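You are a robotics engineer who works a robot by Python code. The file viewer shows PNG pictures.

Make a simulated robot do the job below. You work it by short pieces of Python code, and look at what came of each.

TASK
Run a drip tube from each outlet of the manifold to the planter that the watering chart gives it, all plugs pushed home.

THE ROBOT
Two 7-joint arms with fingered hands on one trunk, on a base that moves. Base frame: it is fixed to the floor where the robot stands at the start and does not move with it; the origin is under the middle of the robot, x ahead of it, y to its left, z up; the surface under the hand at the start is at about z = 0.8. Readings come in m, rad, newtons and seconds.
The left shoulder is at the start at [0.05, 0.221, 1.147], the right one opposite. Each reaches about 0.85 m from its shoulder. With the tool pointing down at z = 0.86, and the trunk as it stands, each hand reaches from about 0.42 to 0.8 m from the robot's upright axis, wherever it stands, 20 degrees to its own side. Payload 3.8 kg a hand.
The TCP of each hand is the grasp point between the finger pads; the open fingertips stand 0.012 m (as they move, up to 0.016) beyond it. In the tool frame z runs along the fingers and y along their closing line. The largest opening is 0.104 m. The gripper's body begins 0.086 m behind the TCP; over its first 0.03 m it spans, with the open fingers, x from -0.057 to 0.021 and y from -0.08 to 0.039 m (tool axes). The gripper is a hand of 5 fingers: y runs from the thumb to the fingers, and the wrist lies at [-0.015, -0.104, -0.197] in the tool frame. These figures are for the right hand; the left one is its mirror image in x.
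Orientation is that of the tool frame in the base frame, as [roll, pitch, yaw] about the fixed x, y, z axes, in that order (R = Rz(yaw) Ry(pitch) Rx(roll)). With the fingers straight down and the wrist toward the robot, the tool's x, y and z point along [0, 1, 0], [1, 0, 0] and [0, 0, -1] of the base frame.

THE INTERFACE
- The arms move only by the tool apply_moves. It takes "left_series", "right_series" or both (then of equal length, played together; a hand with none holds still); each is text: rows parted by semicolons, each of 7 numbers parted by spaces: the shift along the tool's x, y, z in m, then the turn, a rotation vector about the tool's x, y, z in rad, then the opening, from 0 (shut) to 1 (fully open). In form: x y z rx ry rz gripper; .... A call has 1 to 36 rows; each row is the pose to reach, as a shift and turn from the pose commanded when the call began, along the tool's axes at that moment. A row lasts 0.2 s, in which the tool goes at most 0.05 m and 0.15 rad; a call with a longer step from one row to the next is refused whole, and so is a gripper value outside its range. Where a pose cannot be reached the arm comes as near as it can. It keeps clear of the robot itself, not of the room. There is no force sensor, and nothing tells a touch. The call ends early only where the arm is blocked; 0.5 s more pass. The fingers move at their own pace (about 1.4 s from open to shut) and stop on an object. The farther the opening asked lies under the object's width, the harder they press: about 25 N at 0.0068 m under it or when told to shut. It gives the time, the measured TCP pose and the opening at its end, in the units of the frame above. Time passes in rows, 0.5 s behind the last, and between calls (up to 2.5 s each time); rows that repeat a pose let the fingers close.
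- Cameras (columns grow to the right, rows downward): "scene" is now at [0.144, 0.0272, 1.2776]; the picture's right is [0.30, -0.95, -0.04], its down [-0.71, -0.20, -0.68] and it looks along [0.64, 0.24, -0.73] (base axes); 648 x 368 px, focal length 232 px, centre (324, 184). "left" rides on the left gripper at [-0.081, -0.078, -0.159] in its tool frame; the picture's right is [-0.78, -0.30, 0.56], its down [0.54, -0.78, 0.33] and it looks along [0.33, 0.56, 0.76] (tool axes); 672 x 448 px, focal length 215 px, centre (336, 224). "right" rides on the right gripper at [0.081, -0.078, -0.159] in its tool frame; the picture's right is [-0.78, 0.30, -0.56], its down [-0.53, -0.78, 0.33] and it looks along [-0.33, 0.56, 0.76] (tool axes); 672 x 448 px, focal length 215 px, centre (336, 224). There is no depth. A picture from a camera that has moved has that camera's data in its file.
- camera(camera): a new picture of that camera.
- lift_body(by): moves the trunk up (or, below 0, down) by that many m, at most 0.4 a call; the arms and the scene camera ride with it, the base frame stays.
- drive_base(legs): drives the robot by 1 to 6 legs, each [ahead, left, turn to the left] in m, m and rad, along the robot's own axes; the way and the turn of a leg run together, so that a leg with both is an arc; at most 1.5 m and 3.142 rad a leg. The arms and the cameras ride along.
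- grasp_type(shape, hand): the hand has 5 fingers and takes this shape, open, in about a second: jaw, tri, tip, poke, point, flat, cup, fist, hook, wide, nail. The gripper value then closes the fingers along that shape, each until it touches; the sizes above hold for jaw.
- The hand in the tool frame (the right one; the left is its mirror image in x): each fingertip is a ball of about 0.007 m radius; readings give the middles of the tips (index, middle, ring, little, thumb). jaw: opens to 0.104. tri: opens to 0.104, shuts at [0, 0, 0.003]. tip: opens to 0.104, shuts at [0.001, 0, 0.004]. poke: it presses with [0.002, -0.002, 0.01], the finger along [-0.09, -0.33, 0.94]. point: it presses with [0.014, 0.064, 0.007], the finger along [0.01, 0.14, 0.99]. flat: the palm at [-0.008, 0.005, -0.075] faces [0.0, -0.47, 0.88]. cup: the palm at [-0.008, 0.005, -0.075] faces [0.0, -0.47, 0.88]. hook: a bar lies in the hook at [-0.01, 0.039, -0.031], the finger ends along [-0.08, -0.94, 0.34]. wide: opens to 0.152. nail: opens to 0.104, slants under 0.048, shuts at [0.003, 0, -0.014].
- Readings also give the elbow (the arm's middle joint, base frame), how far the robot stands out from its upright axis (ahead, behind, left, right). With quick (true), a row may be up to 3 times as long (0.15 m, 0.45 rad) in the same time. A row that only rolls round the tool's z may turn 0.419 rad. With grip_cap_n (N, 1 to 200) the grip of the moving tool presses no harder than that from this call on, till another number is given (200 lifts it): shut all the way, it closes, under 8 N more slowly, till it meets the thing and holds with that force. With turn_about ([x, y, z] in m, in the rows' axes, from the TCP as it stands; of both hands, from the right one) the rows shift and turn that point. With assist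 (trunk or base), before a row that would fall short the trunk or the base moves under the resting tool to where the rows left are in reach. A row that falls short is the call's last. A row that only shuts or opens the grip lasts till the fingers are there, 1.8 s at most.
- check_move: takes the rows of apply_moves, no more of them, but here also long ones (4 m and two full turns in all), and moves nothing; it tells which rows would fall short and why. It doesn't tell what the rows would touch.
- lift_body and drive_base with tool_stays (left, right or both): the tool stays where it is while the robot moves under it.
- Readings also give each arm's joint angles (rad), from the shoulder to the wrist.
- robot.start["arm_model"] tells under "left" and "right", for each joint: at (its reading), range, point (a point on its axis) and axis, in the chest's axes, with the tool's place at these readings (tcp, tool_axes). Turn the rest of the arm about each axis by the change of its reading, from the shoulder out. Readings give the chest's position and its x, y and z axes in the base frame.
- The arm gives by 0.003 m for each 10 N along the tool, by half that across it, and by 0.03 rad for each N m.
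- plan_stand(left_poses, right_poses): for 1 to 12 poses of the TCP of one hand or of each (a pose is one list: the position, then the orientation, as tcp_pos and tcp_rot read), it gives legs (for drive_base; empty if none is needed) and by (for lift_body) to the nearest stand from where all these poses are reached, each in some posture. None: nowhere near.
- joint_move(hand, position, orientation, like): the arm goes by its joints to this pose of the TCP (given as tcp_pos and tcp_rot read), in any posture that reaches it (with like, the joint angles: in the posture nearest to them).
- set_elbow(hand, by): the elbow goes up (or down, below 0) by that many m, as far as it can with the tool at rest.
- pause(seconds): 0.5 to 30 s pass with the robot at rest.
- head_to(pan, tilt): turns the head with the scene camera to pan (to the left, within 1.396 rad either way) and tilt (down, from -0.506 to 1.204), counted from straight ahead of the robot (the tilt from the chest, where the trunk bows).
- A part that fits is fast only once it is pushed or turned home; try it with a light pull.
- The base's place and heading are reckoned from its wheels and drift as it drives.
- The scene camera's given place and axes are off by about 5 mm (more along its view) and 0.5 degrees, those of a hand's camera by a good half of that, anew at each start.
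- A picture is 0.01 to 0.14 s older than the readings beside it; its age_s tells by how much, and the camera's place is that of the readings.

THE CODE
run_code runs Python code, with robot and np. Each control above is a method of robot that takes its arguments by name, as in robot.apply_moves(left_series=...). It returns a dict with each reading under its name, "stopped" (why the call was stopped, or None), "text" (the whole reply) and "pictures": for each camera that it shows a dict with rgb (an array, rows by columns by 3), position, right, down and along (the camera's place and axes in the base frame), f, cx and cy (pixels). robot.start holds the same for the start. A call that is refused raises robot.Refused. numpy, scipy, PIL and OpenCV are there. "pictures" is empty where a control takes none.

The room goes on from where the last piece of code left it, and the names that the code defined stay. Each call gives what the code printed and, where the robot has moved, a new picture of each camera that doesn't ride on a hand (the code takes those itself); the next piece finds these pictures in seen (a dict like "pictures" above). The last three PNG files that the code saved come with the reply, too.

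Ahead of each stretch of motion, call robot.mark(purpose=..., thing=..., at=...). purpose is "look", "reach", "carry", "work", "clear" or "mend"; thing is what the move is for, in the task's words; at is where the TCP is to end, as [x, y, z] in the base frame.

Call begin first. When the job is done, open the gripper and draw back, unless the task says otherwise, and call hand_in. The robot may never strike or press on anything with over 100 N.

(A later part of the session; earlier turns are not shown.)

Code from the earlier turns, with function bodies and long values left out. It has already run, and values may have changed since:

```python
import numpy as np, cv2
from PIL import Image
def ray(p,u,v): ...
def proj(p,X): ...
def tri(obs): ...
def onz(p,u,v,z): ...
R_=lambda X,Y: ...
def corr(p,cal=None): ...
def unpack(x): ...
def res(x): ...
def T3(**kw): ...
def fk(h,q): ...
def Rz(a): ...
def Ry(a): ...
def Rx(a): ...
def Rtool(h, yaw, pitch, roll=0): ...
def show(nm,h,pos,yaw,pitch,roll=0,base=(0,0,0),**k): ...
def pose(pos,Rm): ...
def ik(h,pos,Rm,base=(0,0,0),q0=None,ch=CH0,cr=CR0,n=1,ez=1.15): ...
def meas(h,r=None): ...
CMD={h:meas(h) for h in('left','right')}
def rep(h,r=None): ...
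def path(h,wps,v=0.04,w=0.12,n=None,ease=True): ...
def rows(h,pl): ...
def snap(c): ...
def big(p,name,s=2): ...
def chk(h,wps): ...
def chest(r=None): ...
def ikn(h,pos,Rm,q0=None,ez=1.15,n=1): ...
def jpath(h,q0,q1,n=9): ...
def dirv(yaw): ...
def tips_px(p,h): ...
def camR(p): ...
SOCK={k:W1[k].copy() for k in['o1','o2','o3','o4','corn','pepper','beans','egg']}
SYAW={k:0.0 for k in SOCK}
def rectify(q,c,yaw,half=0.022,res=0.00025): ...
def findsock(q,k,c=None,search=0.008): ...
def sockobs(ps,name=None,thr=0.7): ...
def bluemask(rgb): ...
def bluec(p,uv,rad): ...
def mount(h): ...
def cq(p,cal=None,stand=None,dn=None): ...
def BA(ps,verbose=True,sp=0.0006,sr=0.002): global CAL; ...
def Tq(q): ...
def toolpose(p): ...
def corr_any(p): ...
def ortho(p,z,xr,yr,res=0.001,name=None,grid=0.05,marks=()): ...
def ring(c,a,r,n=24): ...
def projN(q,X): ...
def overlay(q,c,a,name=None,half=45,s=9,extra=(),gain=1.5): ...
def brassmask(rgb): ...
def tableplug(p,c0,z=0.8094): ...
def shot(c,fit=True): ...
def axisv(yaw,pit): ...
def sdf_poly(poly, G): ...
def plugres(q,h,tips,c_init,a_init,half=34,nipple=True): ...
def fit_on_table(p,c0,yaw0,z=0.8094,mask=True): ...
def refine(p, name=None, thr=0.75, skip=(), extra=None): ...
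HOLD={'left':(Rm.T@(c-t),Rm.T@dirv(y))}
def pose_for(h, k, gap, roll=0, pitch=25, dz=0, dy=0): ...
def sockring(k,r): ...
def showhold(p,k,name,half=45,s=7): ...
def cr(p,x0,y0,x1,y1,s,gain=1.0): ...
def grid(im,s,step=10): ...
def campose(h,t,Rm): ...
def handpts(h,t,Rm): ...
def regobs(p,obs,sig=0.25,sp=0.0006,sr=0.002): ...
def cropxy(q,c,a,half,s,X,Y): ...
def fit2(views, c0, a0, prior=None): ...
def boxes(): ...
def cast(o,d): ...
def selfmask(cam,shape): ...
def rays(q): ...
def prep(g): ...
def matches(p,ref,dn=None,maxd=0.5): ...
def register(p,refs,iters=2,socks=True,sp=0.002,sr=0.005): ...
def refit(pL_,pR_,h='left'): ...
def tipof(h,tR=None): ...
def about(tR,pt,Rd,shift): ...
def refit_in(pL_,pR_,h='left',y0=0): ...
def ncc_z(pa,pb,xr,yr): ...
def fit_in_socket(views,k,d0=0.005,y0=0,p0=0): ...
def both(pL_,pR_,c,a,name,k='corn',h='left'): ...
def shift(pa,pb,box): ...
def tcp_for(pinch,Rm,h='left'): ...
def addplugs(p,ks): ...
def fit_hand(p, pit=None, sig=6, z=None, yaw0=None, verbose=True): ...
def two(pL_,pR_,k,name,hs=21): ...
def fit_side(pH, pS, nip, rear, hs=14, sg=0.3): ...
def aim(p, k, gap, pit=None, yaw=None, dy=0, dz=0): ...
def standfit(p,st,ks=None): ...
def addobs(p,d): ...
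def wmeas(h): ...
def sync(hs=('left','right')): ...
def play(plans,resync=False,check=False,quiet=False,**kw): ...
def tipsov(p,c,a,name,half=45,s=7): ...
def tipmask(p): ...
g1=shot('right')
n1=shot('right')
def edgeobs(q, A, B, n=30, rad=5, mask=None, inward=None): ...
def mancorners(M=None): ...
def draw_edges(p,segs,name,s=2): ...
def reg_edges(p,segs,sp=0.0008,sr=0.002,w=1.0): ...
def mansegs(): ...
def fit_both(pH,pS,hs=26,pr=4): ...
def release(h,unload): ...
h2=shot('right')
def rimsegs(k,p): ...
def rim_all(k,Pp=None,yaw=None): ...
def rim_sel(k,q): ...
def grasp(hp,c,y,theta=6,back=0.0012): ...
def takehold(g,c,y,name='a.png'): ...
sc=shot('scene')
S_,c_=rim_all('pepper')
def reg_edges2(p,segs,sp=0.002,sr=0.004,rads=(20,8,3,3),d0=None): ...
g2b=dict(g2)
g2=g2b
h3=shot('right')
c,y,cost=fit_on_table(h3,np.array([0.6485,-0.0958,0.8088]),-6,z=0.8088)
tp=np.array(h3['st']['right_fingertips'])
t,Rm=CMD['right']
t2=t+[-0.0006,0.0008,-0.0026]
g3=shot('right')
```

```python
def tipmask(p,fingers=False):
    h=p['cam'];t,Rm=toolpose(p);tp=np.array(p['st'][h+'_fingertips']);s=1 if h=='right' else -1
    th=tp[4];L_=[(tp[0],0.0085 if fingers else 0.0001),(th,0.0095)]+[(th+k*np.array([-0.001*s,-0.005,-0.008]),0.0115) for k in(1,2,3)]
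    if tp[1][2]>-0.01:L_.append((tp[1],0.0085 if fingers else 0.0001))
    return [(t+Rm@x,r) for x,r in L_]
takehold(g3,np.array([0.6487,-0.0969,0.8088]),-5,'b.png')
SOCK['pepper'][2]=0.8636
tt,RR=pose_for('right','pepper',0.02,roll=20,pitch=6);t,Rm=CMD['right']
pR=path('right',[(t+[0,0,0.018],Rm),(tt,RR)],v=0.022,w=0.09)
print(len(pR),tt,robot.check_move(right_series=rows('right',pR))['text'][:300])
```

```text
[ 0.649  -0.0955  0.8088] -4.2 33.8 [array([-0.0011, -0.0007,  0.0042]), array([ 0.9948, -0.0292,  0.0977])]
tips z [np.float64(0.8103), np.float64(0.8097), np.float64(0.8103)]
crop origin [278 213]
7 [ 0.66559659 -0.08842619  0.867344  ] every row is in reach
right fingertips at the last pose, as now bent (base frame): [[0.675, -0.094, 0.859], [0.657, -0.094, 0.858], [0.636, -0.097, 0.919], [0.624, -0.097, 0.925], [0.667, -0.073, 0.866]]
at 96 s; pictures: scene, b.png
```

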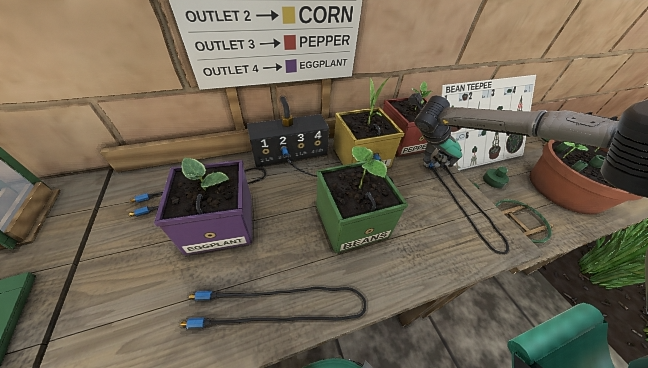

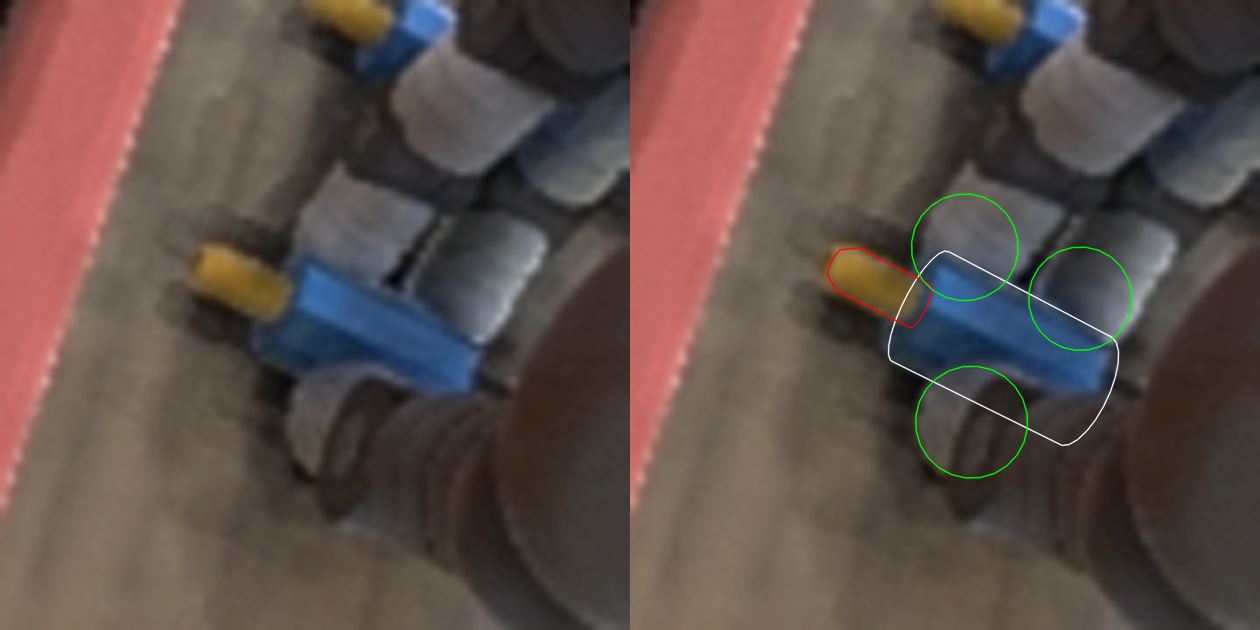

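```python
print(onz(cq(h2),607/2,378/2,0.801),onz(cq(sc),917/2,341/2,0.801))
print(tri([(cq(h2),607/2,378/2),(cq(sc),917/2,341/2)]))
for z in (0.9,0.95,1.0): print(z,onz(cq(sc),885/2,172/2,z))
# plane of left edge from hand picture
q=cq(h2);o,d1=ray(q,470/2,0);_,d2=ray(q,497/2,90/2);n=np.cross(d1,d2);o2,dd=ray(cq(sc),885/2,172/2);print('top left',o2+dd*((o-o2)@n)/(dd@n))
```

```text
[ 0.69389803 -0.18021664  0.801     ] [ 0.6058142  -0.17551209  0.801     ]
(array([ 0.67592176, -0.27468682,  0.70397245]), [array([ 6.2, -5.2]), array([-4.4,  1.3])])
0.9 [ 0.94224232 -0.3290918   0.9       ]
0.95 [ 0.85053634 -0.22977836  0.95      ]
1.0 [ 0.75883036 -0.13046492  1.        ]
top left [ 0.83009565 -0.20764201  0.96114469]
at 96 s; pictures: none, as the robot has not moved
```

```python
robot.mark(purpose='carry',thing='plug of the pepper tube to the pepper planter',at=tt.round(3).tolist())
play({'right':pR})
def regrim(p,k,d0=None,rads=(8,4,3,3),name='b.png'):
    S_,c_=rim_all(k);p['dn']=np.zeros(6) if d0 is None else d0.copy();reg_edges2(p,[S_[i] for i in rim_sel(k,cq(p))],rads=rads,d0=p['dn'].copy());draw_edges(p,S_[:4],name)
k1=shot('right');regrim(k1,'pepper',d0=h2['dn'])
sk1=shot('scene')
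fit_hand(k1,sig=1);showhold(k1,'pepper','a.png');
```

```text
right 7 rows; err mm [-1.2 -1.2 -2.6] deg [ 0.2  -0.07 -0.07]
right t 98.2 stopped None pos [ 0.6672 -0.0844  0.8647] gap 0.0077 elbow [0.3146, -0.0362, 1.1463] q [1.789, 1.155, -1.868, 1.19, -1.765, 1.323, -1.405]
   tips [[0.0102, 0.0098, 0.0035], [-0.0099, 0.0114, 0.0038], [-0.0258, -0.0049, -0.0649], [-0.0363, -0.0059, -0.0708], [-0.0014, -0.012, 0.0031]] chest [0.1246, 0.4414, 1.149] base [0.1126, 0.4406, 0.006]
8 edges 148 med 0.17 dn [-1.   0.4 -2.3 -0.1  0.2 -7.5]
4 edges 146 med 0.17 dn [-1.   0.4 -2.3  0.5  0.2 -8.1]
3 edges 142 med 0.16 dn [-1.   0.5 -2.3  1.1  0.4 -8.3]
3 edges 142 med 0.15 dn [-1.   0.5 -2.4  1.1  0.5 -8.4]
hold [-0.0015 -0.0008  0.0041] [ 0.992 -0.057  0.113] cost 32.8
tip rel socket mm: along -19.2 left 0.1 up -0.5 yaw 2.0 pitch -0.2
at 98 s; pictures: scene, b.png, a.png
```

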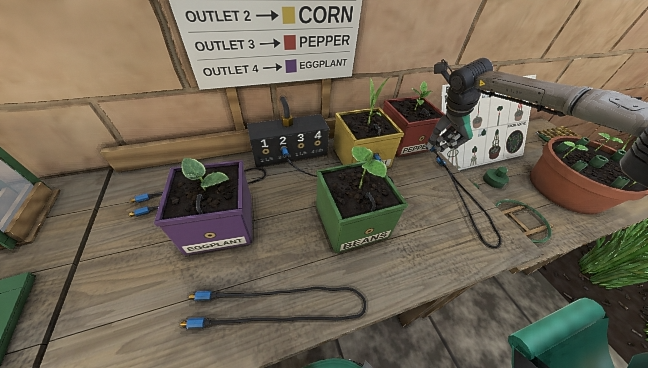

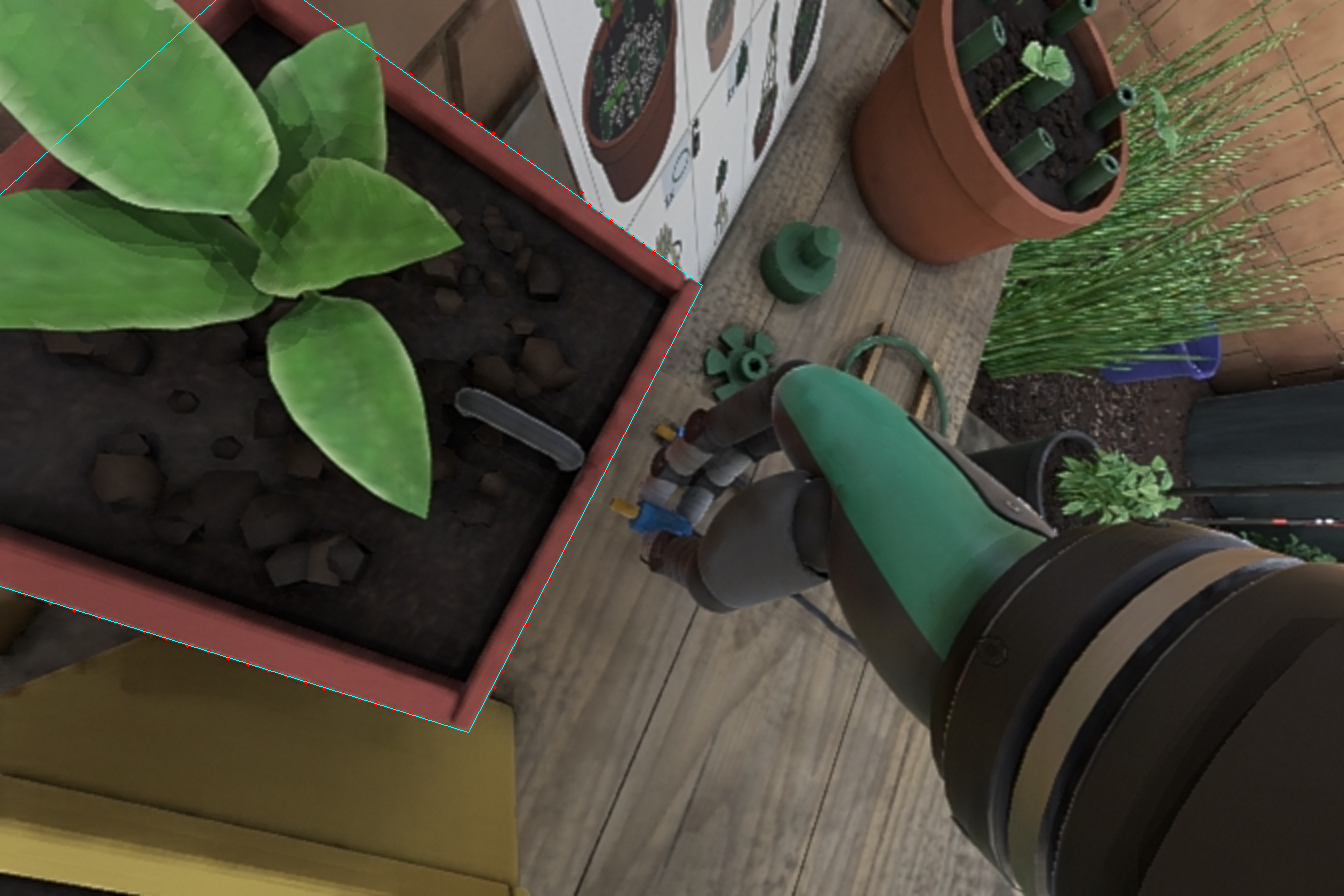

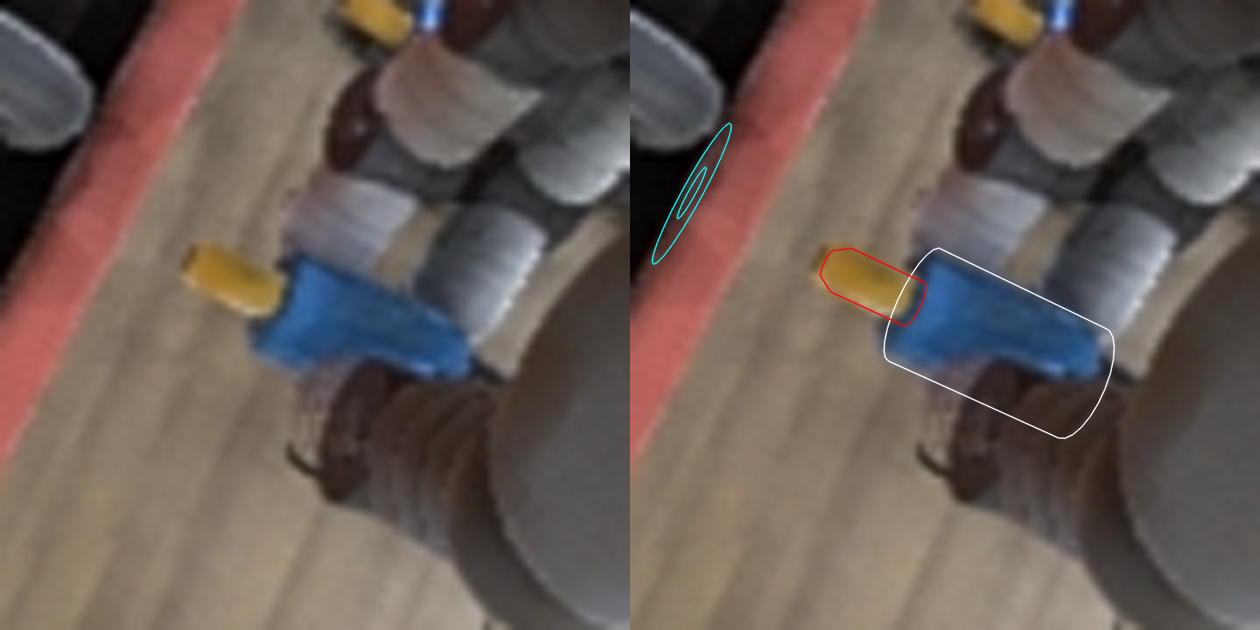

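```python
Image.fromarray(np.hstack([cr(a,295,228,365,298,9,1.5) for a in (n1,k1)])).save('b.png')
refine(sk1)
t,Rm=toolpose(k1);c=t+Rm@HOLD['right'][0];a=Rm@HOLD['right'][1]
overlay(cq(sk1),c,a,name='a.png',half=20,s=16,gain=1.4,extra=[(sockring('pepper',0.0096),(0,255,255))]);
```

```text
reg ['o1', 'o3', 'o4', 'pepper', 'beans', 'egg'] dn [ 0.  -0.1  0.2  0.2 -0.2 -1.1] res px [-0.01  0.09 -0.08  0.07 -0.07  0.02 -0.02 -0.05  0.08 -0.03  0.05 -0.11]
at 98 s; pictures: b.png, a.png
```

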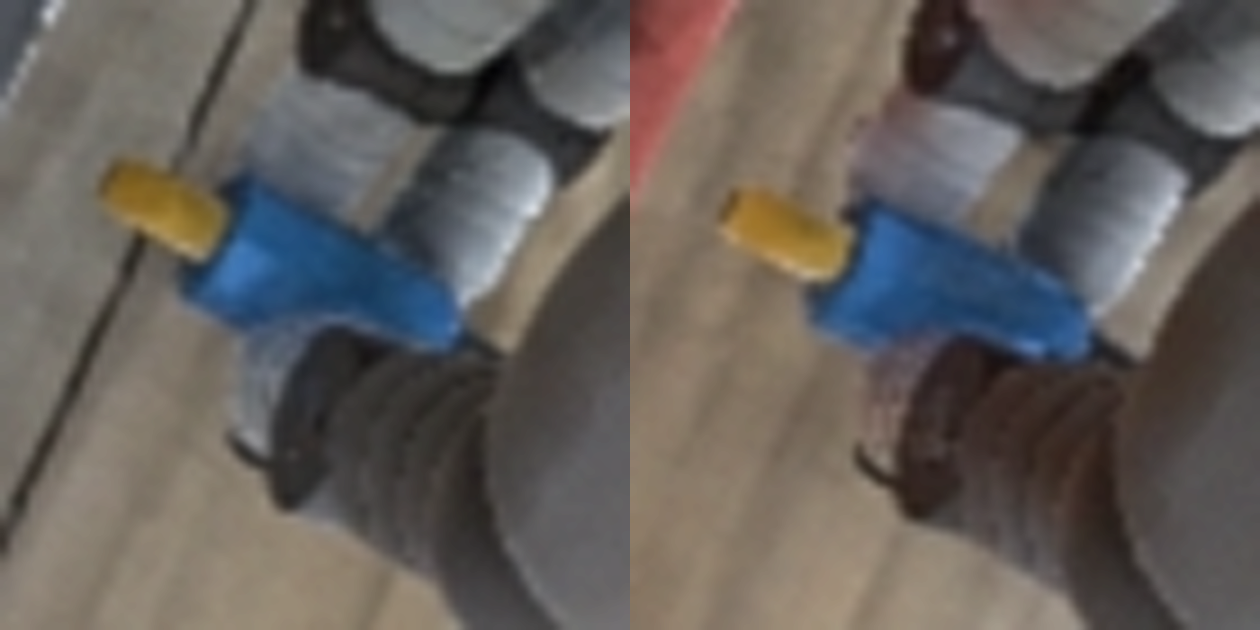

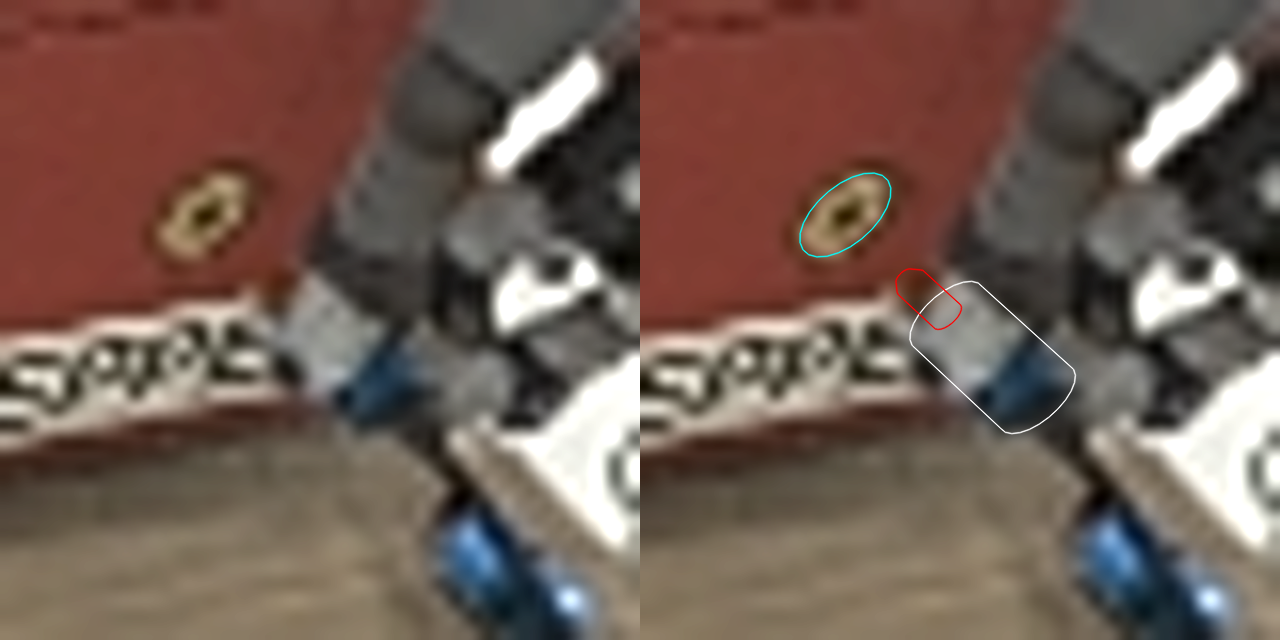

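```python
H0=HOLD['right']
ims=[shot('scene')['rgb'].astype('f4') for i in range(8)]
sk1m=dict(sk1);sk1m['rgb']=np.mean(ims+[sk1['rgb']],0).round().astype('u1')
overlay(cq(sk1m),c,a,name='a.png',half=12,s=26,gain=1.7,extra=[(sockring('pepper',0.0096),(0,255,255))]);
fit_both(k1,sk1m,hs=9,pr=2);showhold(k1,'pepper','b.png');H1=HOLD['right'];HOLD['right']=H0
```

```text
hold [-0.0019 -0.0003  0.0051] [ 0.991 -0.056  0.125] cost 32.3
tip rel socket mm: along -19.5 left 0.0 up -2.0 yaw 2.2 pitch -0.9
at 98 s; pictures: a.png, b.png
```

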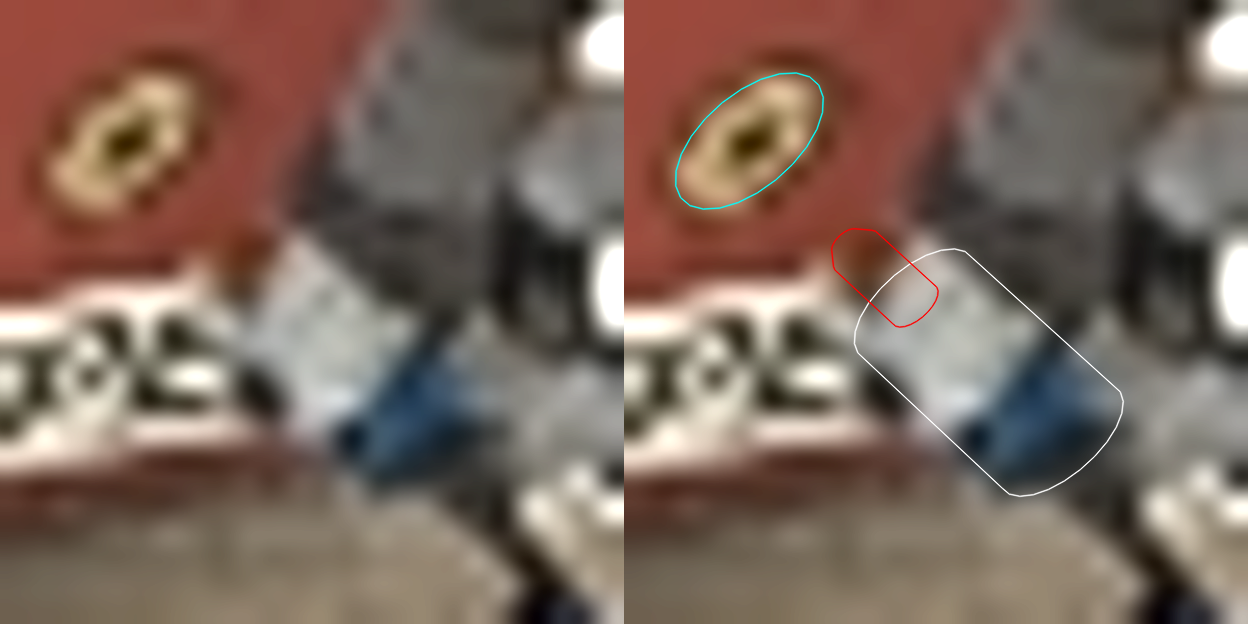

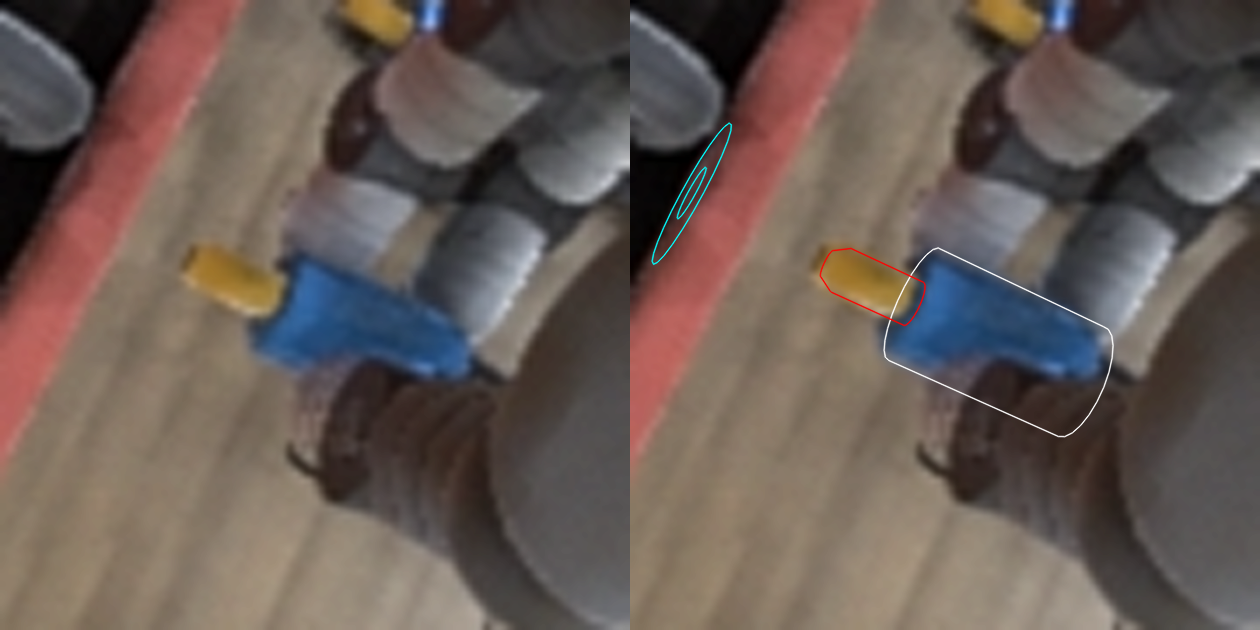

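```python
HOLD['right']=((H0[0]+H1[0])/2,(H0[1]+H1[1])/np.linalg.norm(H0[1]+H1[1]))
CMD['right']=toolpose(k1)
tt,RR=aim(k1,'pepper',0.003,0.5,0.5)
robot.mark(purpose='work',thing='plug into the pepper planter socket',at=(tt+[0.016,0,0]).round(3).tolist())
play({'right':path('right',[(tt,RR)],v=0.006)},check=True)
def avgshot(cam,n=6):
    p=shot(cam);p['rgb']=np.mean([p['rgb'].astype('f4')]+[shot(cam)['rgb'].astype('f4') for i in range(n)],0).round().astype('u1');return p
k2=shot('right');regrim(k2,'pepper',d0=k1['dn']);sk2=avgshot('scene');sk2['dn']=sk1['dn'].copy();refine(sk2,skip=('pepper',))
two(k2,sk2,'pepper','a.png',hs=14)
```

```text
right 5 rows; err mm [-3.7 -1.  -1.9] deg [-0.07  0.15 -0.22]
right t 99.7 stopped None pos [ 0.6821 -0.0844  0.8658] gap 0.0078 elbow [0.3236, -0.0243, 1.1417] q [1.773, 1.105, -1.859, 1.126, -1.756, 1.312, -1.389]
   tips [[0.0069, 0.0082, 0.003], [-0.0094, 0.01, 0.0026], [-0.0252, -0.0028, -0.065], [-0.0363, -0.0059, -0.0708], [0.001, -0.0122, 0.0032]] chest [0.1245, 0.4414, 1.149] base [0.1126, 0.4406, 0.006]
8 edges 146 med 0.44 dn [ -0.7   1.2  -1.9   0.4 -10.8  -4.5]
4 edges 143 med 0.19 dn [-1.4  1.6 -2.1  1.4 -3.5 -5.3]
3 edges 130 med 0.15 dn [-1.7  1.7 -2.2  1.5 -0.8 -5.8]
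3 edges 130 med 0.14 dn [-1.7  1.7 -2.2  1.5 -0.8 -5.8]
reg ['o1', 'o3', 'o4', 'beans', 'egg'] dn [ 0.1 -0.1  0.1  0.1 -0.1 -0.8] res px [-0.04  0.08 -0.05  0.07 -0.06 -0.01  0.07 -0.06  0.06 -0.07]
tip rel socket mm: along -4.4 left 0.8 up -1.1 yaw 0.6 pitch 0.4
at 101 s; pictures: scene, b.png, a.png
```

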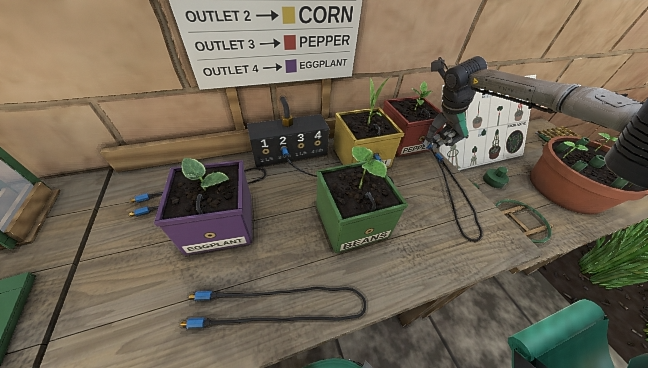

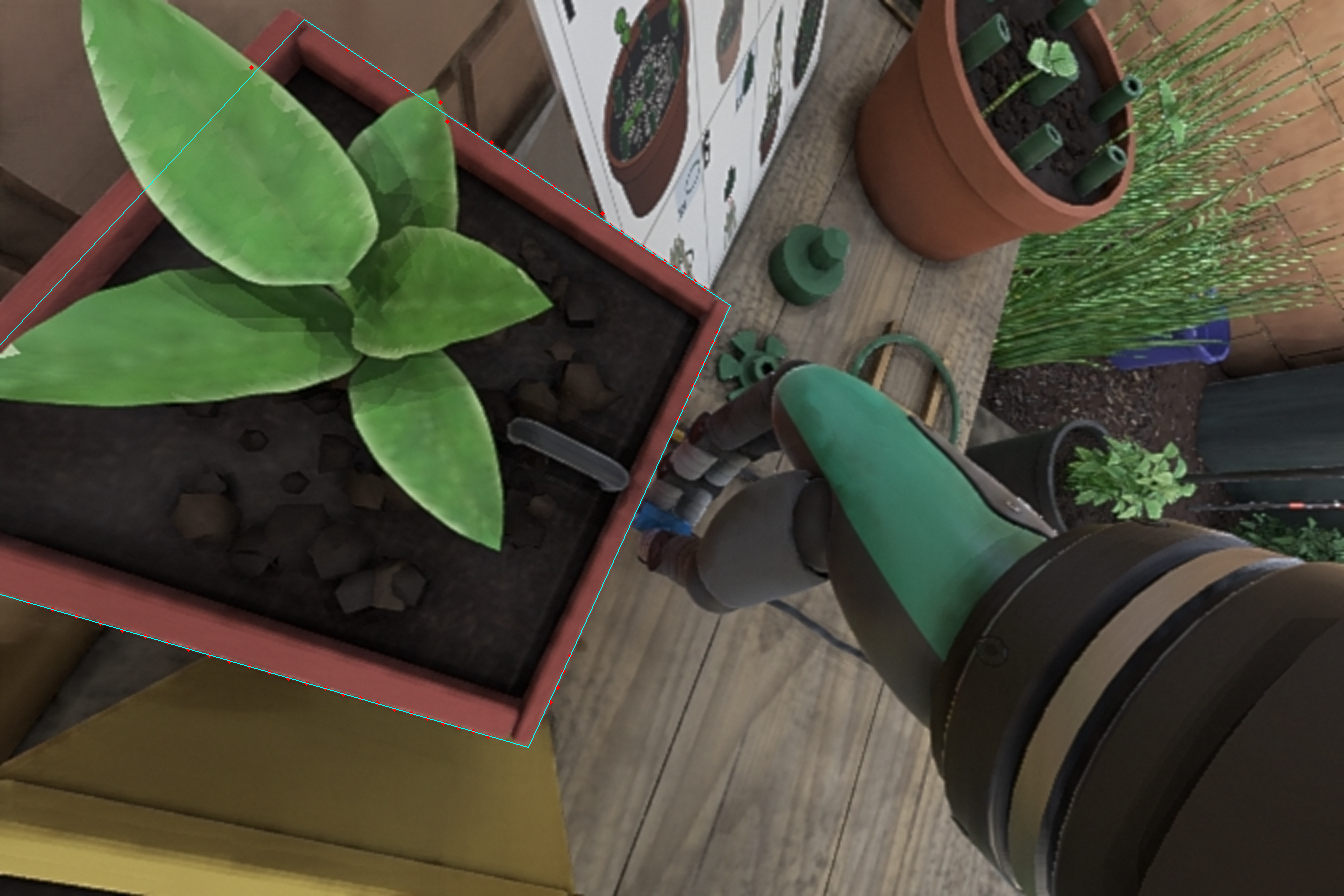

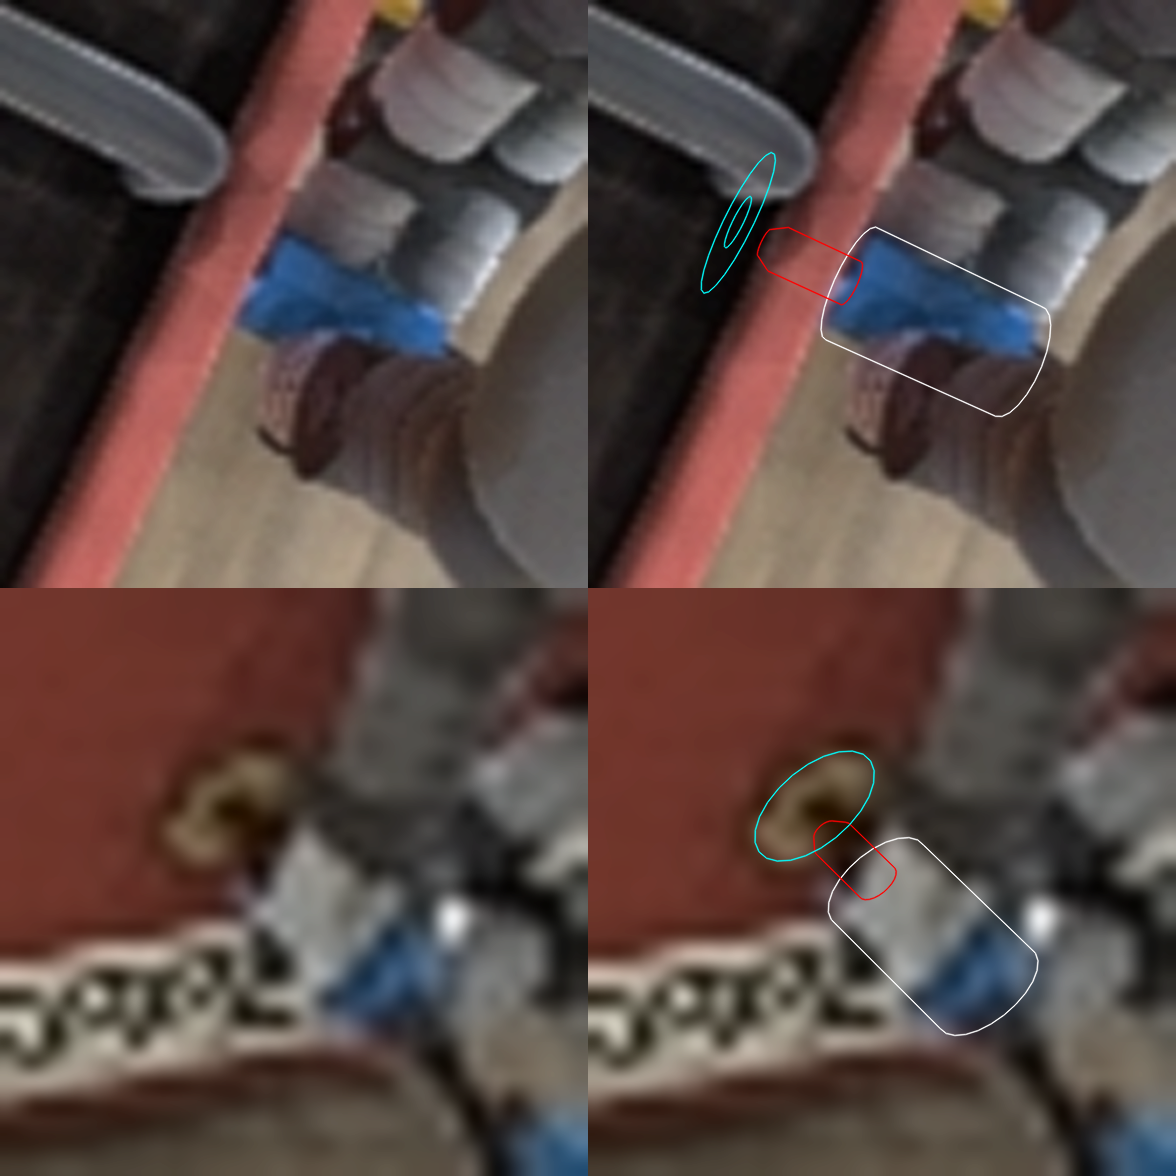

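```python
CMD['right']=toolpose(k2);t,Rm=CMD['right'];n=dirv(SYAW['pepper']);cor=np.array([0,-0.0008,0.0013])
play({'right':[(t+cor+n*d,Rm,0.0) for d in (0.0015,0.0035,0.006,0.0088)]})
k3=shot('right');regrim(k3,'pepper',d0=k2['dn']);sk3=avgshot('scene');sk3['dn']=sk1['dn'].copy();refine(sk3,skip=('pepper',))
two(k3,sk3,'pepper','a.png',hs=14)
```

```text
right 4 rows; err mm [-2.7 -1.2 -0.3] deg [ 0.18  0.19 -0.26]
right t 102.5 stopped None pos [ 0.6906 -0.0845  0.8676] gap 0.0077 elbow [0.3325, -0.0193, 1.1453] q [1.766, 1.068, -1.852, 1.068, -1.744, 1.314, -1.414]
   tips [[0.0074, 0.0061, 0.0032], [-0.0148, 0.0114, 0.003], [-0.0252, -0.0028, -0.065], [-0.0363, -0.0059, -0.0708], [-0.0041, -0.0102, 0.0023]] chest [0.1242, 0.4418, 1.1491] base [0.1126, 0.4407, 0.006]
8 edges 164 med 0.21 dn [-1.9  0.9 -2.2  3.3 -2.4 -6.1]
4 edges 157 med 0.15 dn [-2.1  0.7 -2.3  2.7 -1.4 -7.1]
3 edges 149 med 0.11 dn [-2.3  0.7 -2.3  2.7 -0.8 -7.4]
3 edges 149 med 0.10 dn [-2.3  0.6 -2.3  2.4 -0.7 -7.8]
reg ['o1', 'o3', 'o4', 'beans', 'egg'] dn [ 0.  -0.1  0.2  0.1 -0.3 -0.8] res px [-0.    0.06 -0.09  0.06 -0.09 -0.01  0.03 -0.04  0.11 -0.08]
tip rel socket mm: along 5.5 left -0.0 up 1.1 yaw 0.7 pitch 0.4
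at 103 s; pictures: scene, b.png, a.png
```

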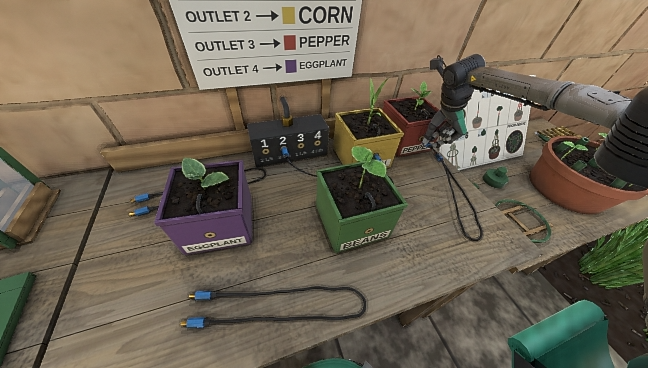

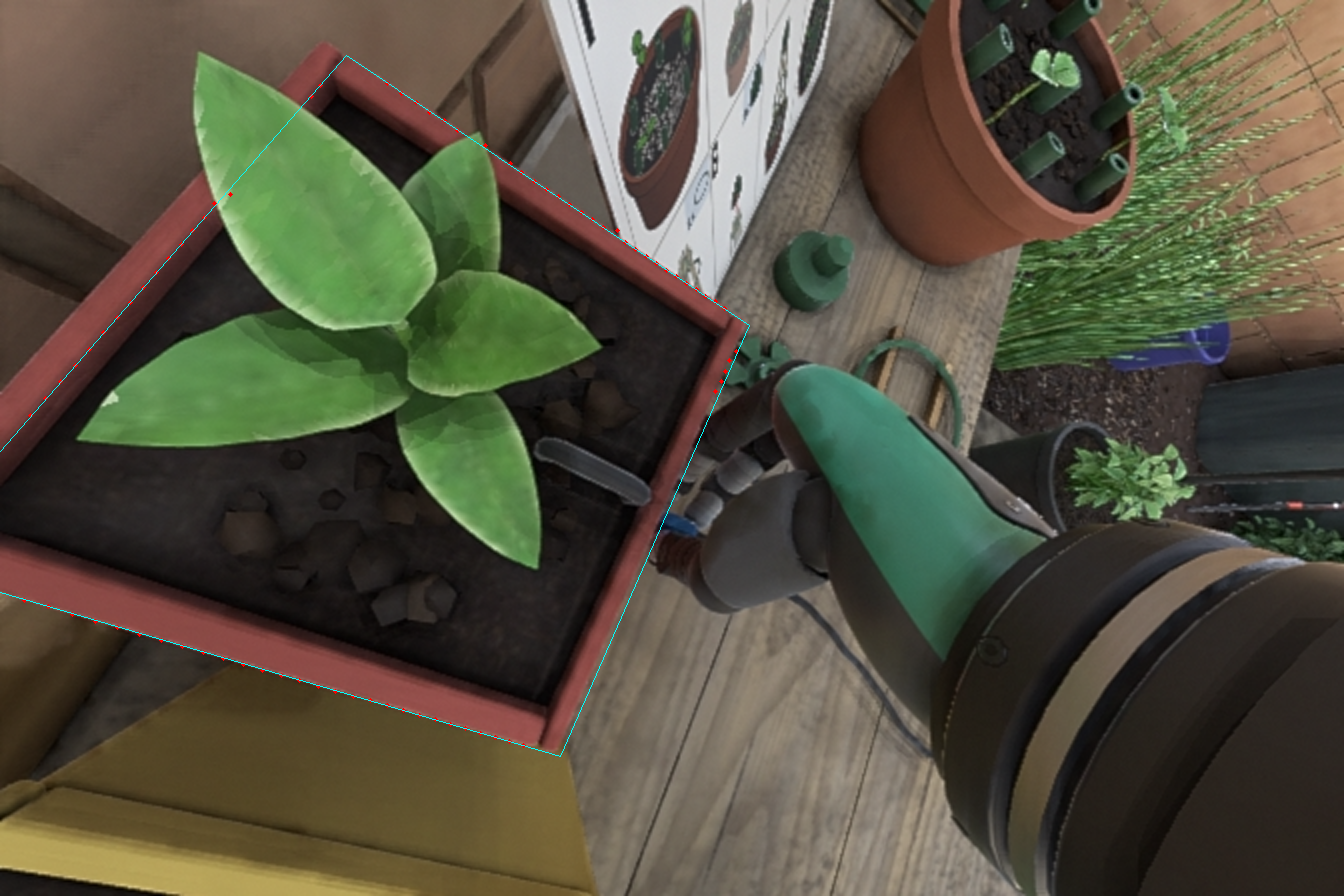

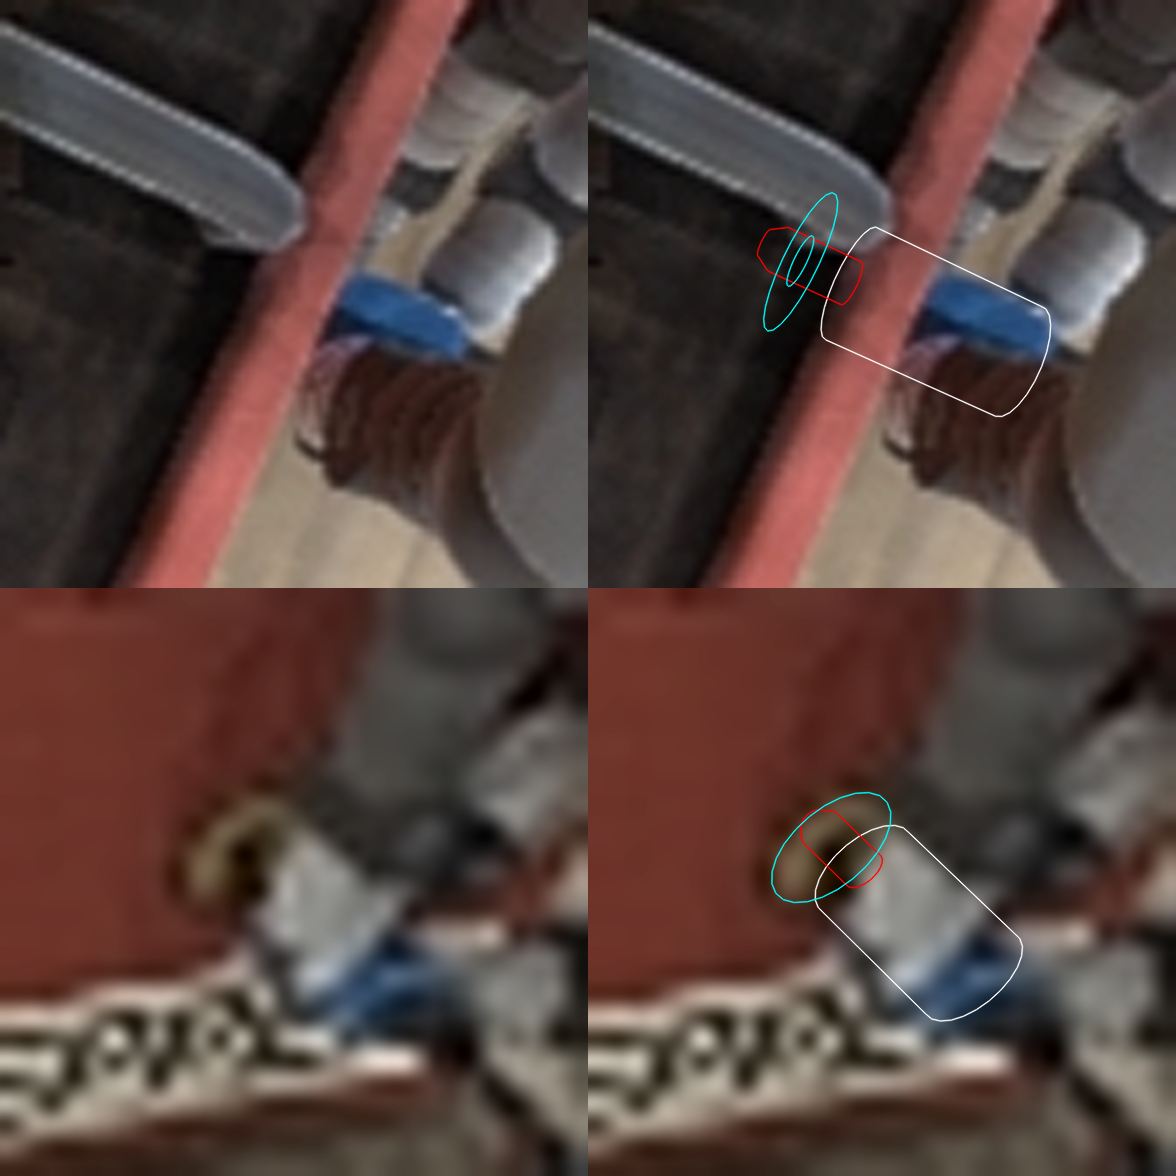

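```python
k3m=avgshot('right');k3m['dn']=k3['dn']
ims=[cr(a,310,235,360,285,12,1.6) for a in (k1,k2,k3m)]
for im in ims:
    for i in range(0,50,5):
        cv2.line(im,(i*12,0),(i*12,8),(255,255,0),1);cv2.line(im,(0,i*12),(8,i*12),(255,255,0),1)
Image.fromarray(np.hstack(ims)).save('a.png')
Image.fromarray(np.hstack([cr(a,415,128,450,163,16,1.8) for a in (sk1m,sk2,sk3)])).save('b.png')
for p in (k1,k2,k3): print(toolpose(p)[0].round(4),p['st']['right_tcp_pos'],p['st']['right_joint angles'])
print(SOCK['pepper'],proj(cq(sk3),SOCK['pepper']))
```

```text
[ 0.6669 -0.0893  0.8669] [0.6672, -0.0844, 0.8647] [1.789, 1.155, -1.868, 1.19, -1.765, 1.323, -1.405]
[ 0.6817 -0.0878  0.8666] [0.6821, -0.0844, 0.8658] [1.773, 1.105, -1.859, 1.126, -1.756, 1.312, -1.389]
[ 0.6915 -0.0886  0.8688] [0.6906, -0.0845, 0.8676] [1.766, 1.068, -1.852, 1.068, -1.744, 1.314, -1.414]
[ 0.71013136 -0.08589548  0.8636    ] [421.56045373 138.35965213]
at 103 s; pictures: a.png, b.png
```

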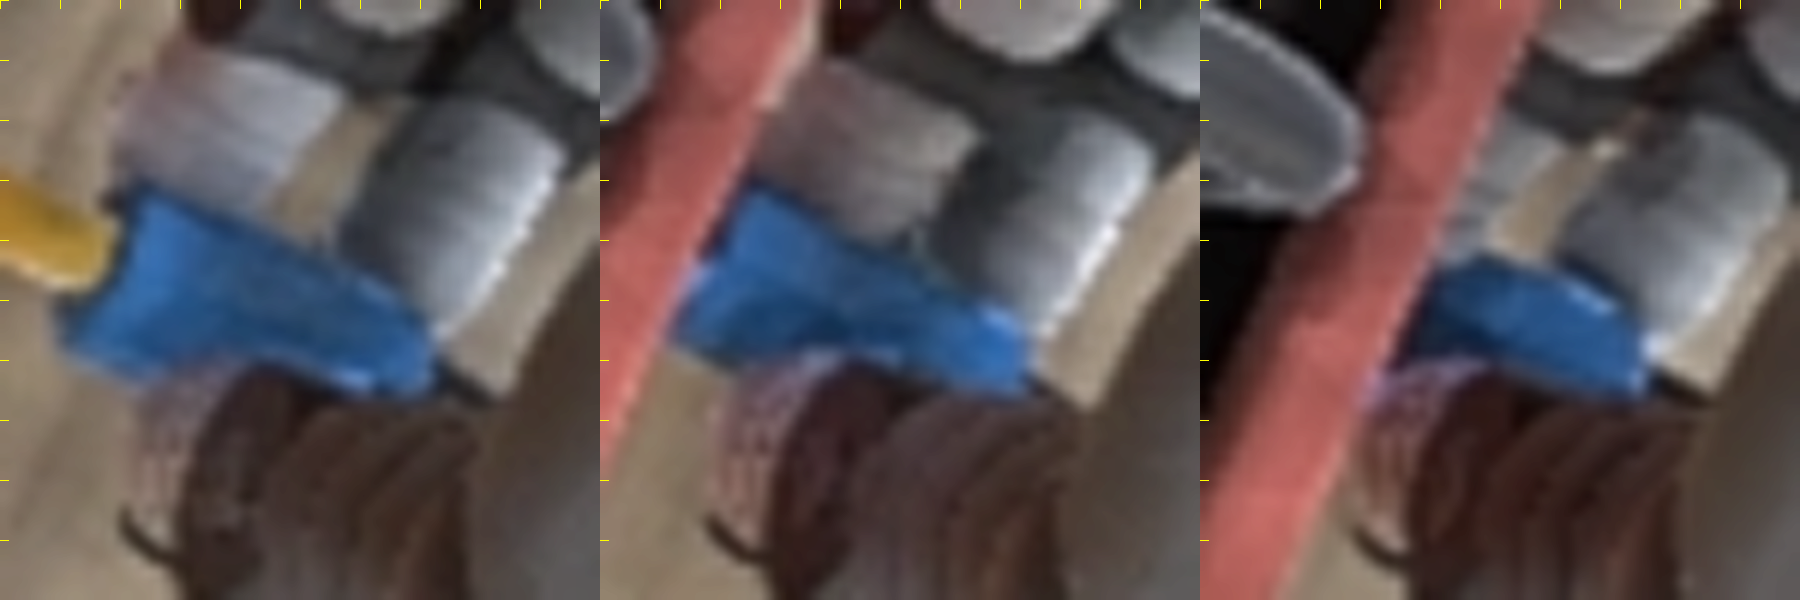

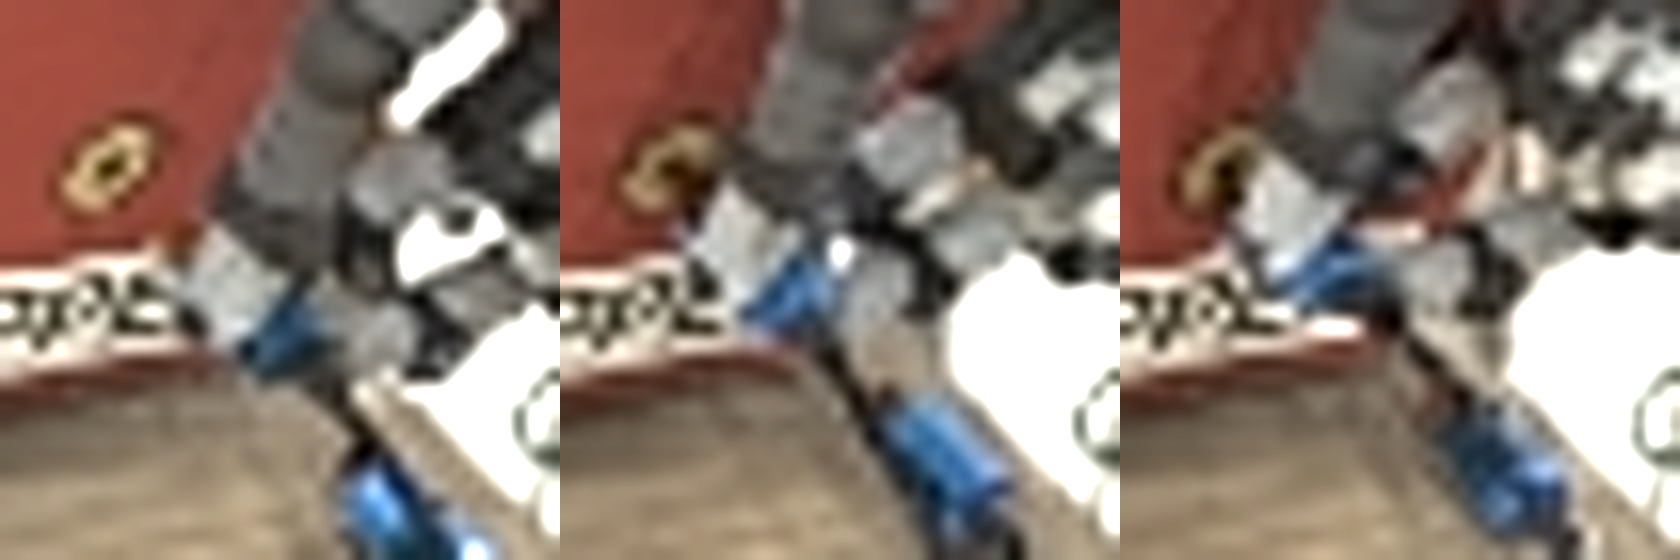

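```python
CMD['right']=toolpose(k3);t,Rm=CMD['right'];cor=np.array([0,0,-0.0005])
play({'right':[(t+cor+n*d,Rm,0.0) for d in (0.0025,0.0055,0.0085,0.0108)]})
k4=avgshot('right');regrim(k4,'pepper',d0=k3['dn']);sk4=avgshot('scene');sk4['dn']=sk1['dn'].copy();refine(sk4,skip=('pepper',))
two(k4,sk4,'pepper','a.png',hs=14)
```

```text
right 4 rows; err mm [-4.4 -3.7 -1.5] deg [ 0.25 -0.25 -1.11]
right t 103.9 stopped None pos [ 0.7007 -0.087   0.8668] gap 0.0052 elbow [0.3484, -0.0139, 1.141] q [1.752, 1.026, -1.843, 0.997, -1.728, 1.307, -1.429]
   tips [[0.0068, -0.0009, 0.0002], [-0.0084, 0.0113, 0.003], [-0.0252, -0.0028, -0.065], [-0.0363, -0.0059, -0.0708], [-0.0036, -0.0043, 0.0005]] chest [0.125, 0.4408, 1.1497] base [0.1128, 0.4406, 0.006]
8 edges 153 med 0.18 dn [-2.6 -1.7 -1.7  1.3 -0.2 -4.4]
4 edges 164 med 0.15 dn [-3.  -1.8 -1.8  1.3  1.8 -4.6]
3 edges 164 med 0.16 dn [-3.  -1.9 -1.7  1.1  1.7 -5. ]
3 edges 164 med 0.15 dn [-3.  -1.9 -1.7  1.1  1.6 -5. ]
reg ['o1', 'o3', 'o4', 'beans', 'egg'] dn [ 0.  -0.1  0.2  0.1 -0.1 -0.8] res px [ 0.04  0.06 -0.14  0.08 -0.06 -0.01  0.07 -0.06  0.05 -0.07]
tip rel socket mm: along 17.7 left -2.9 up 0.1 yaw -0.1 pitch 0.6
at 104 s; pictures: scene, b.png, a.png
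```

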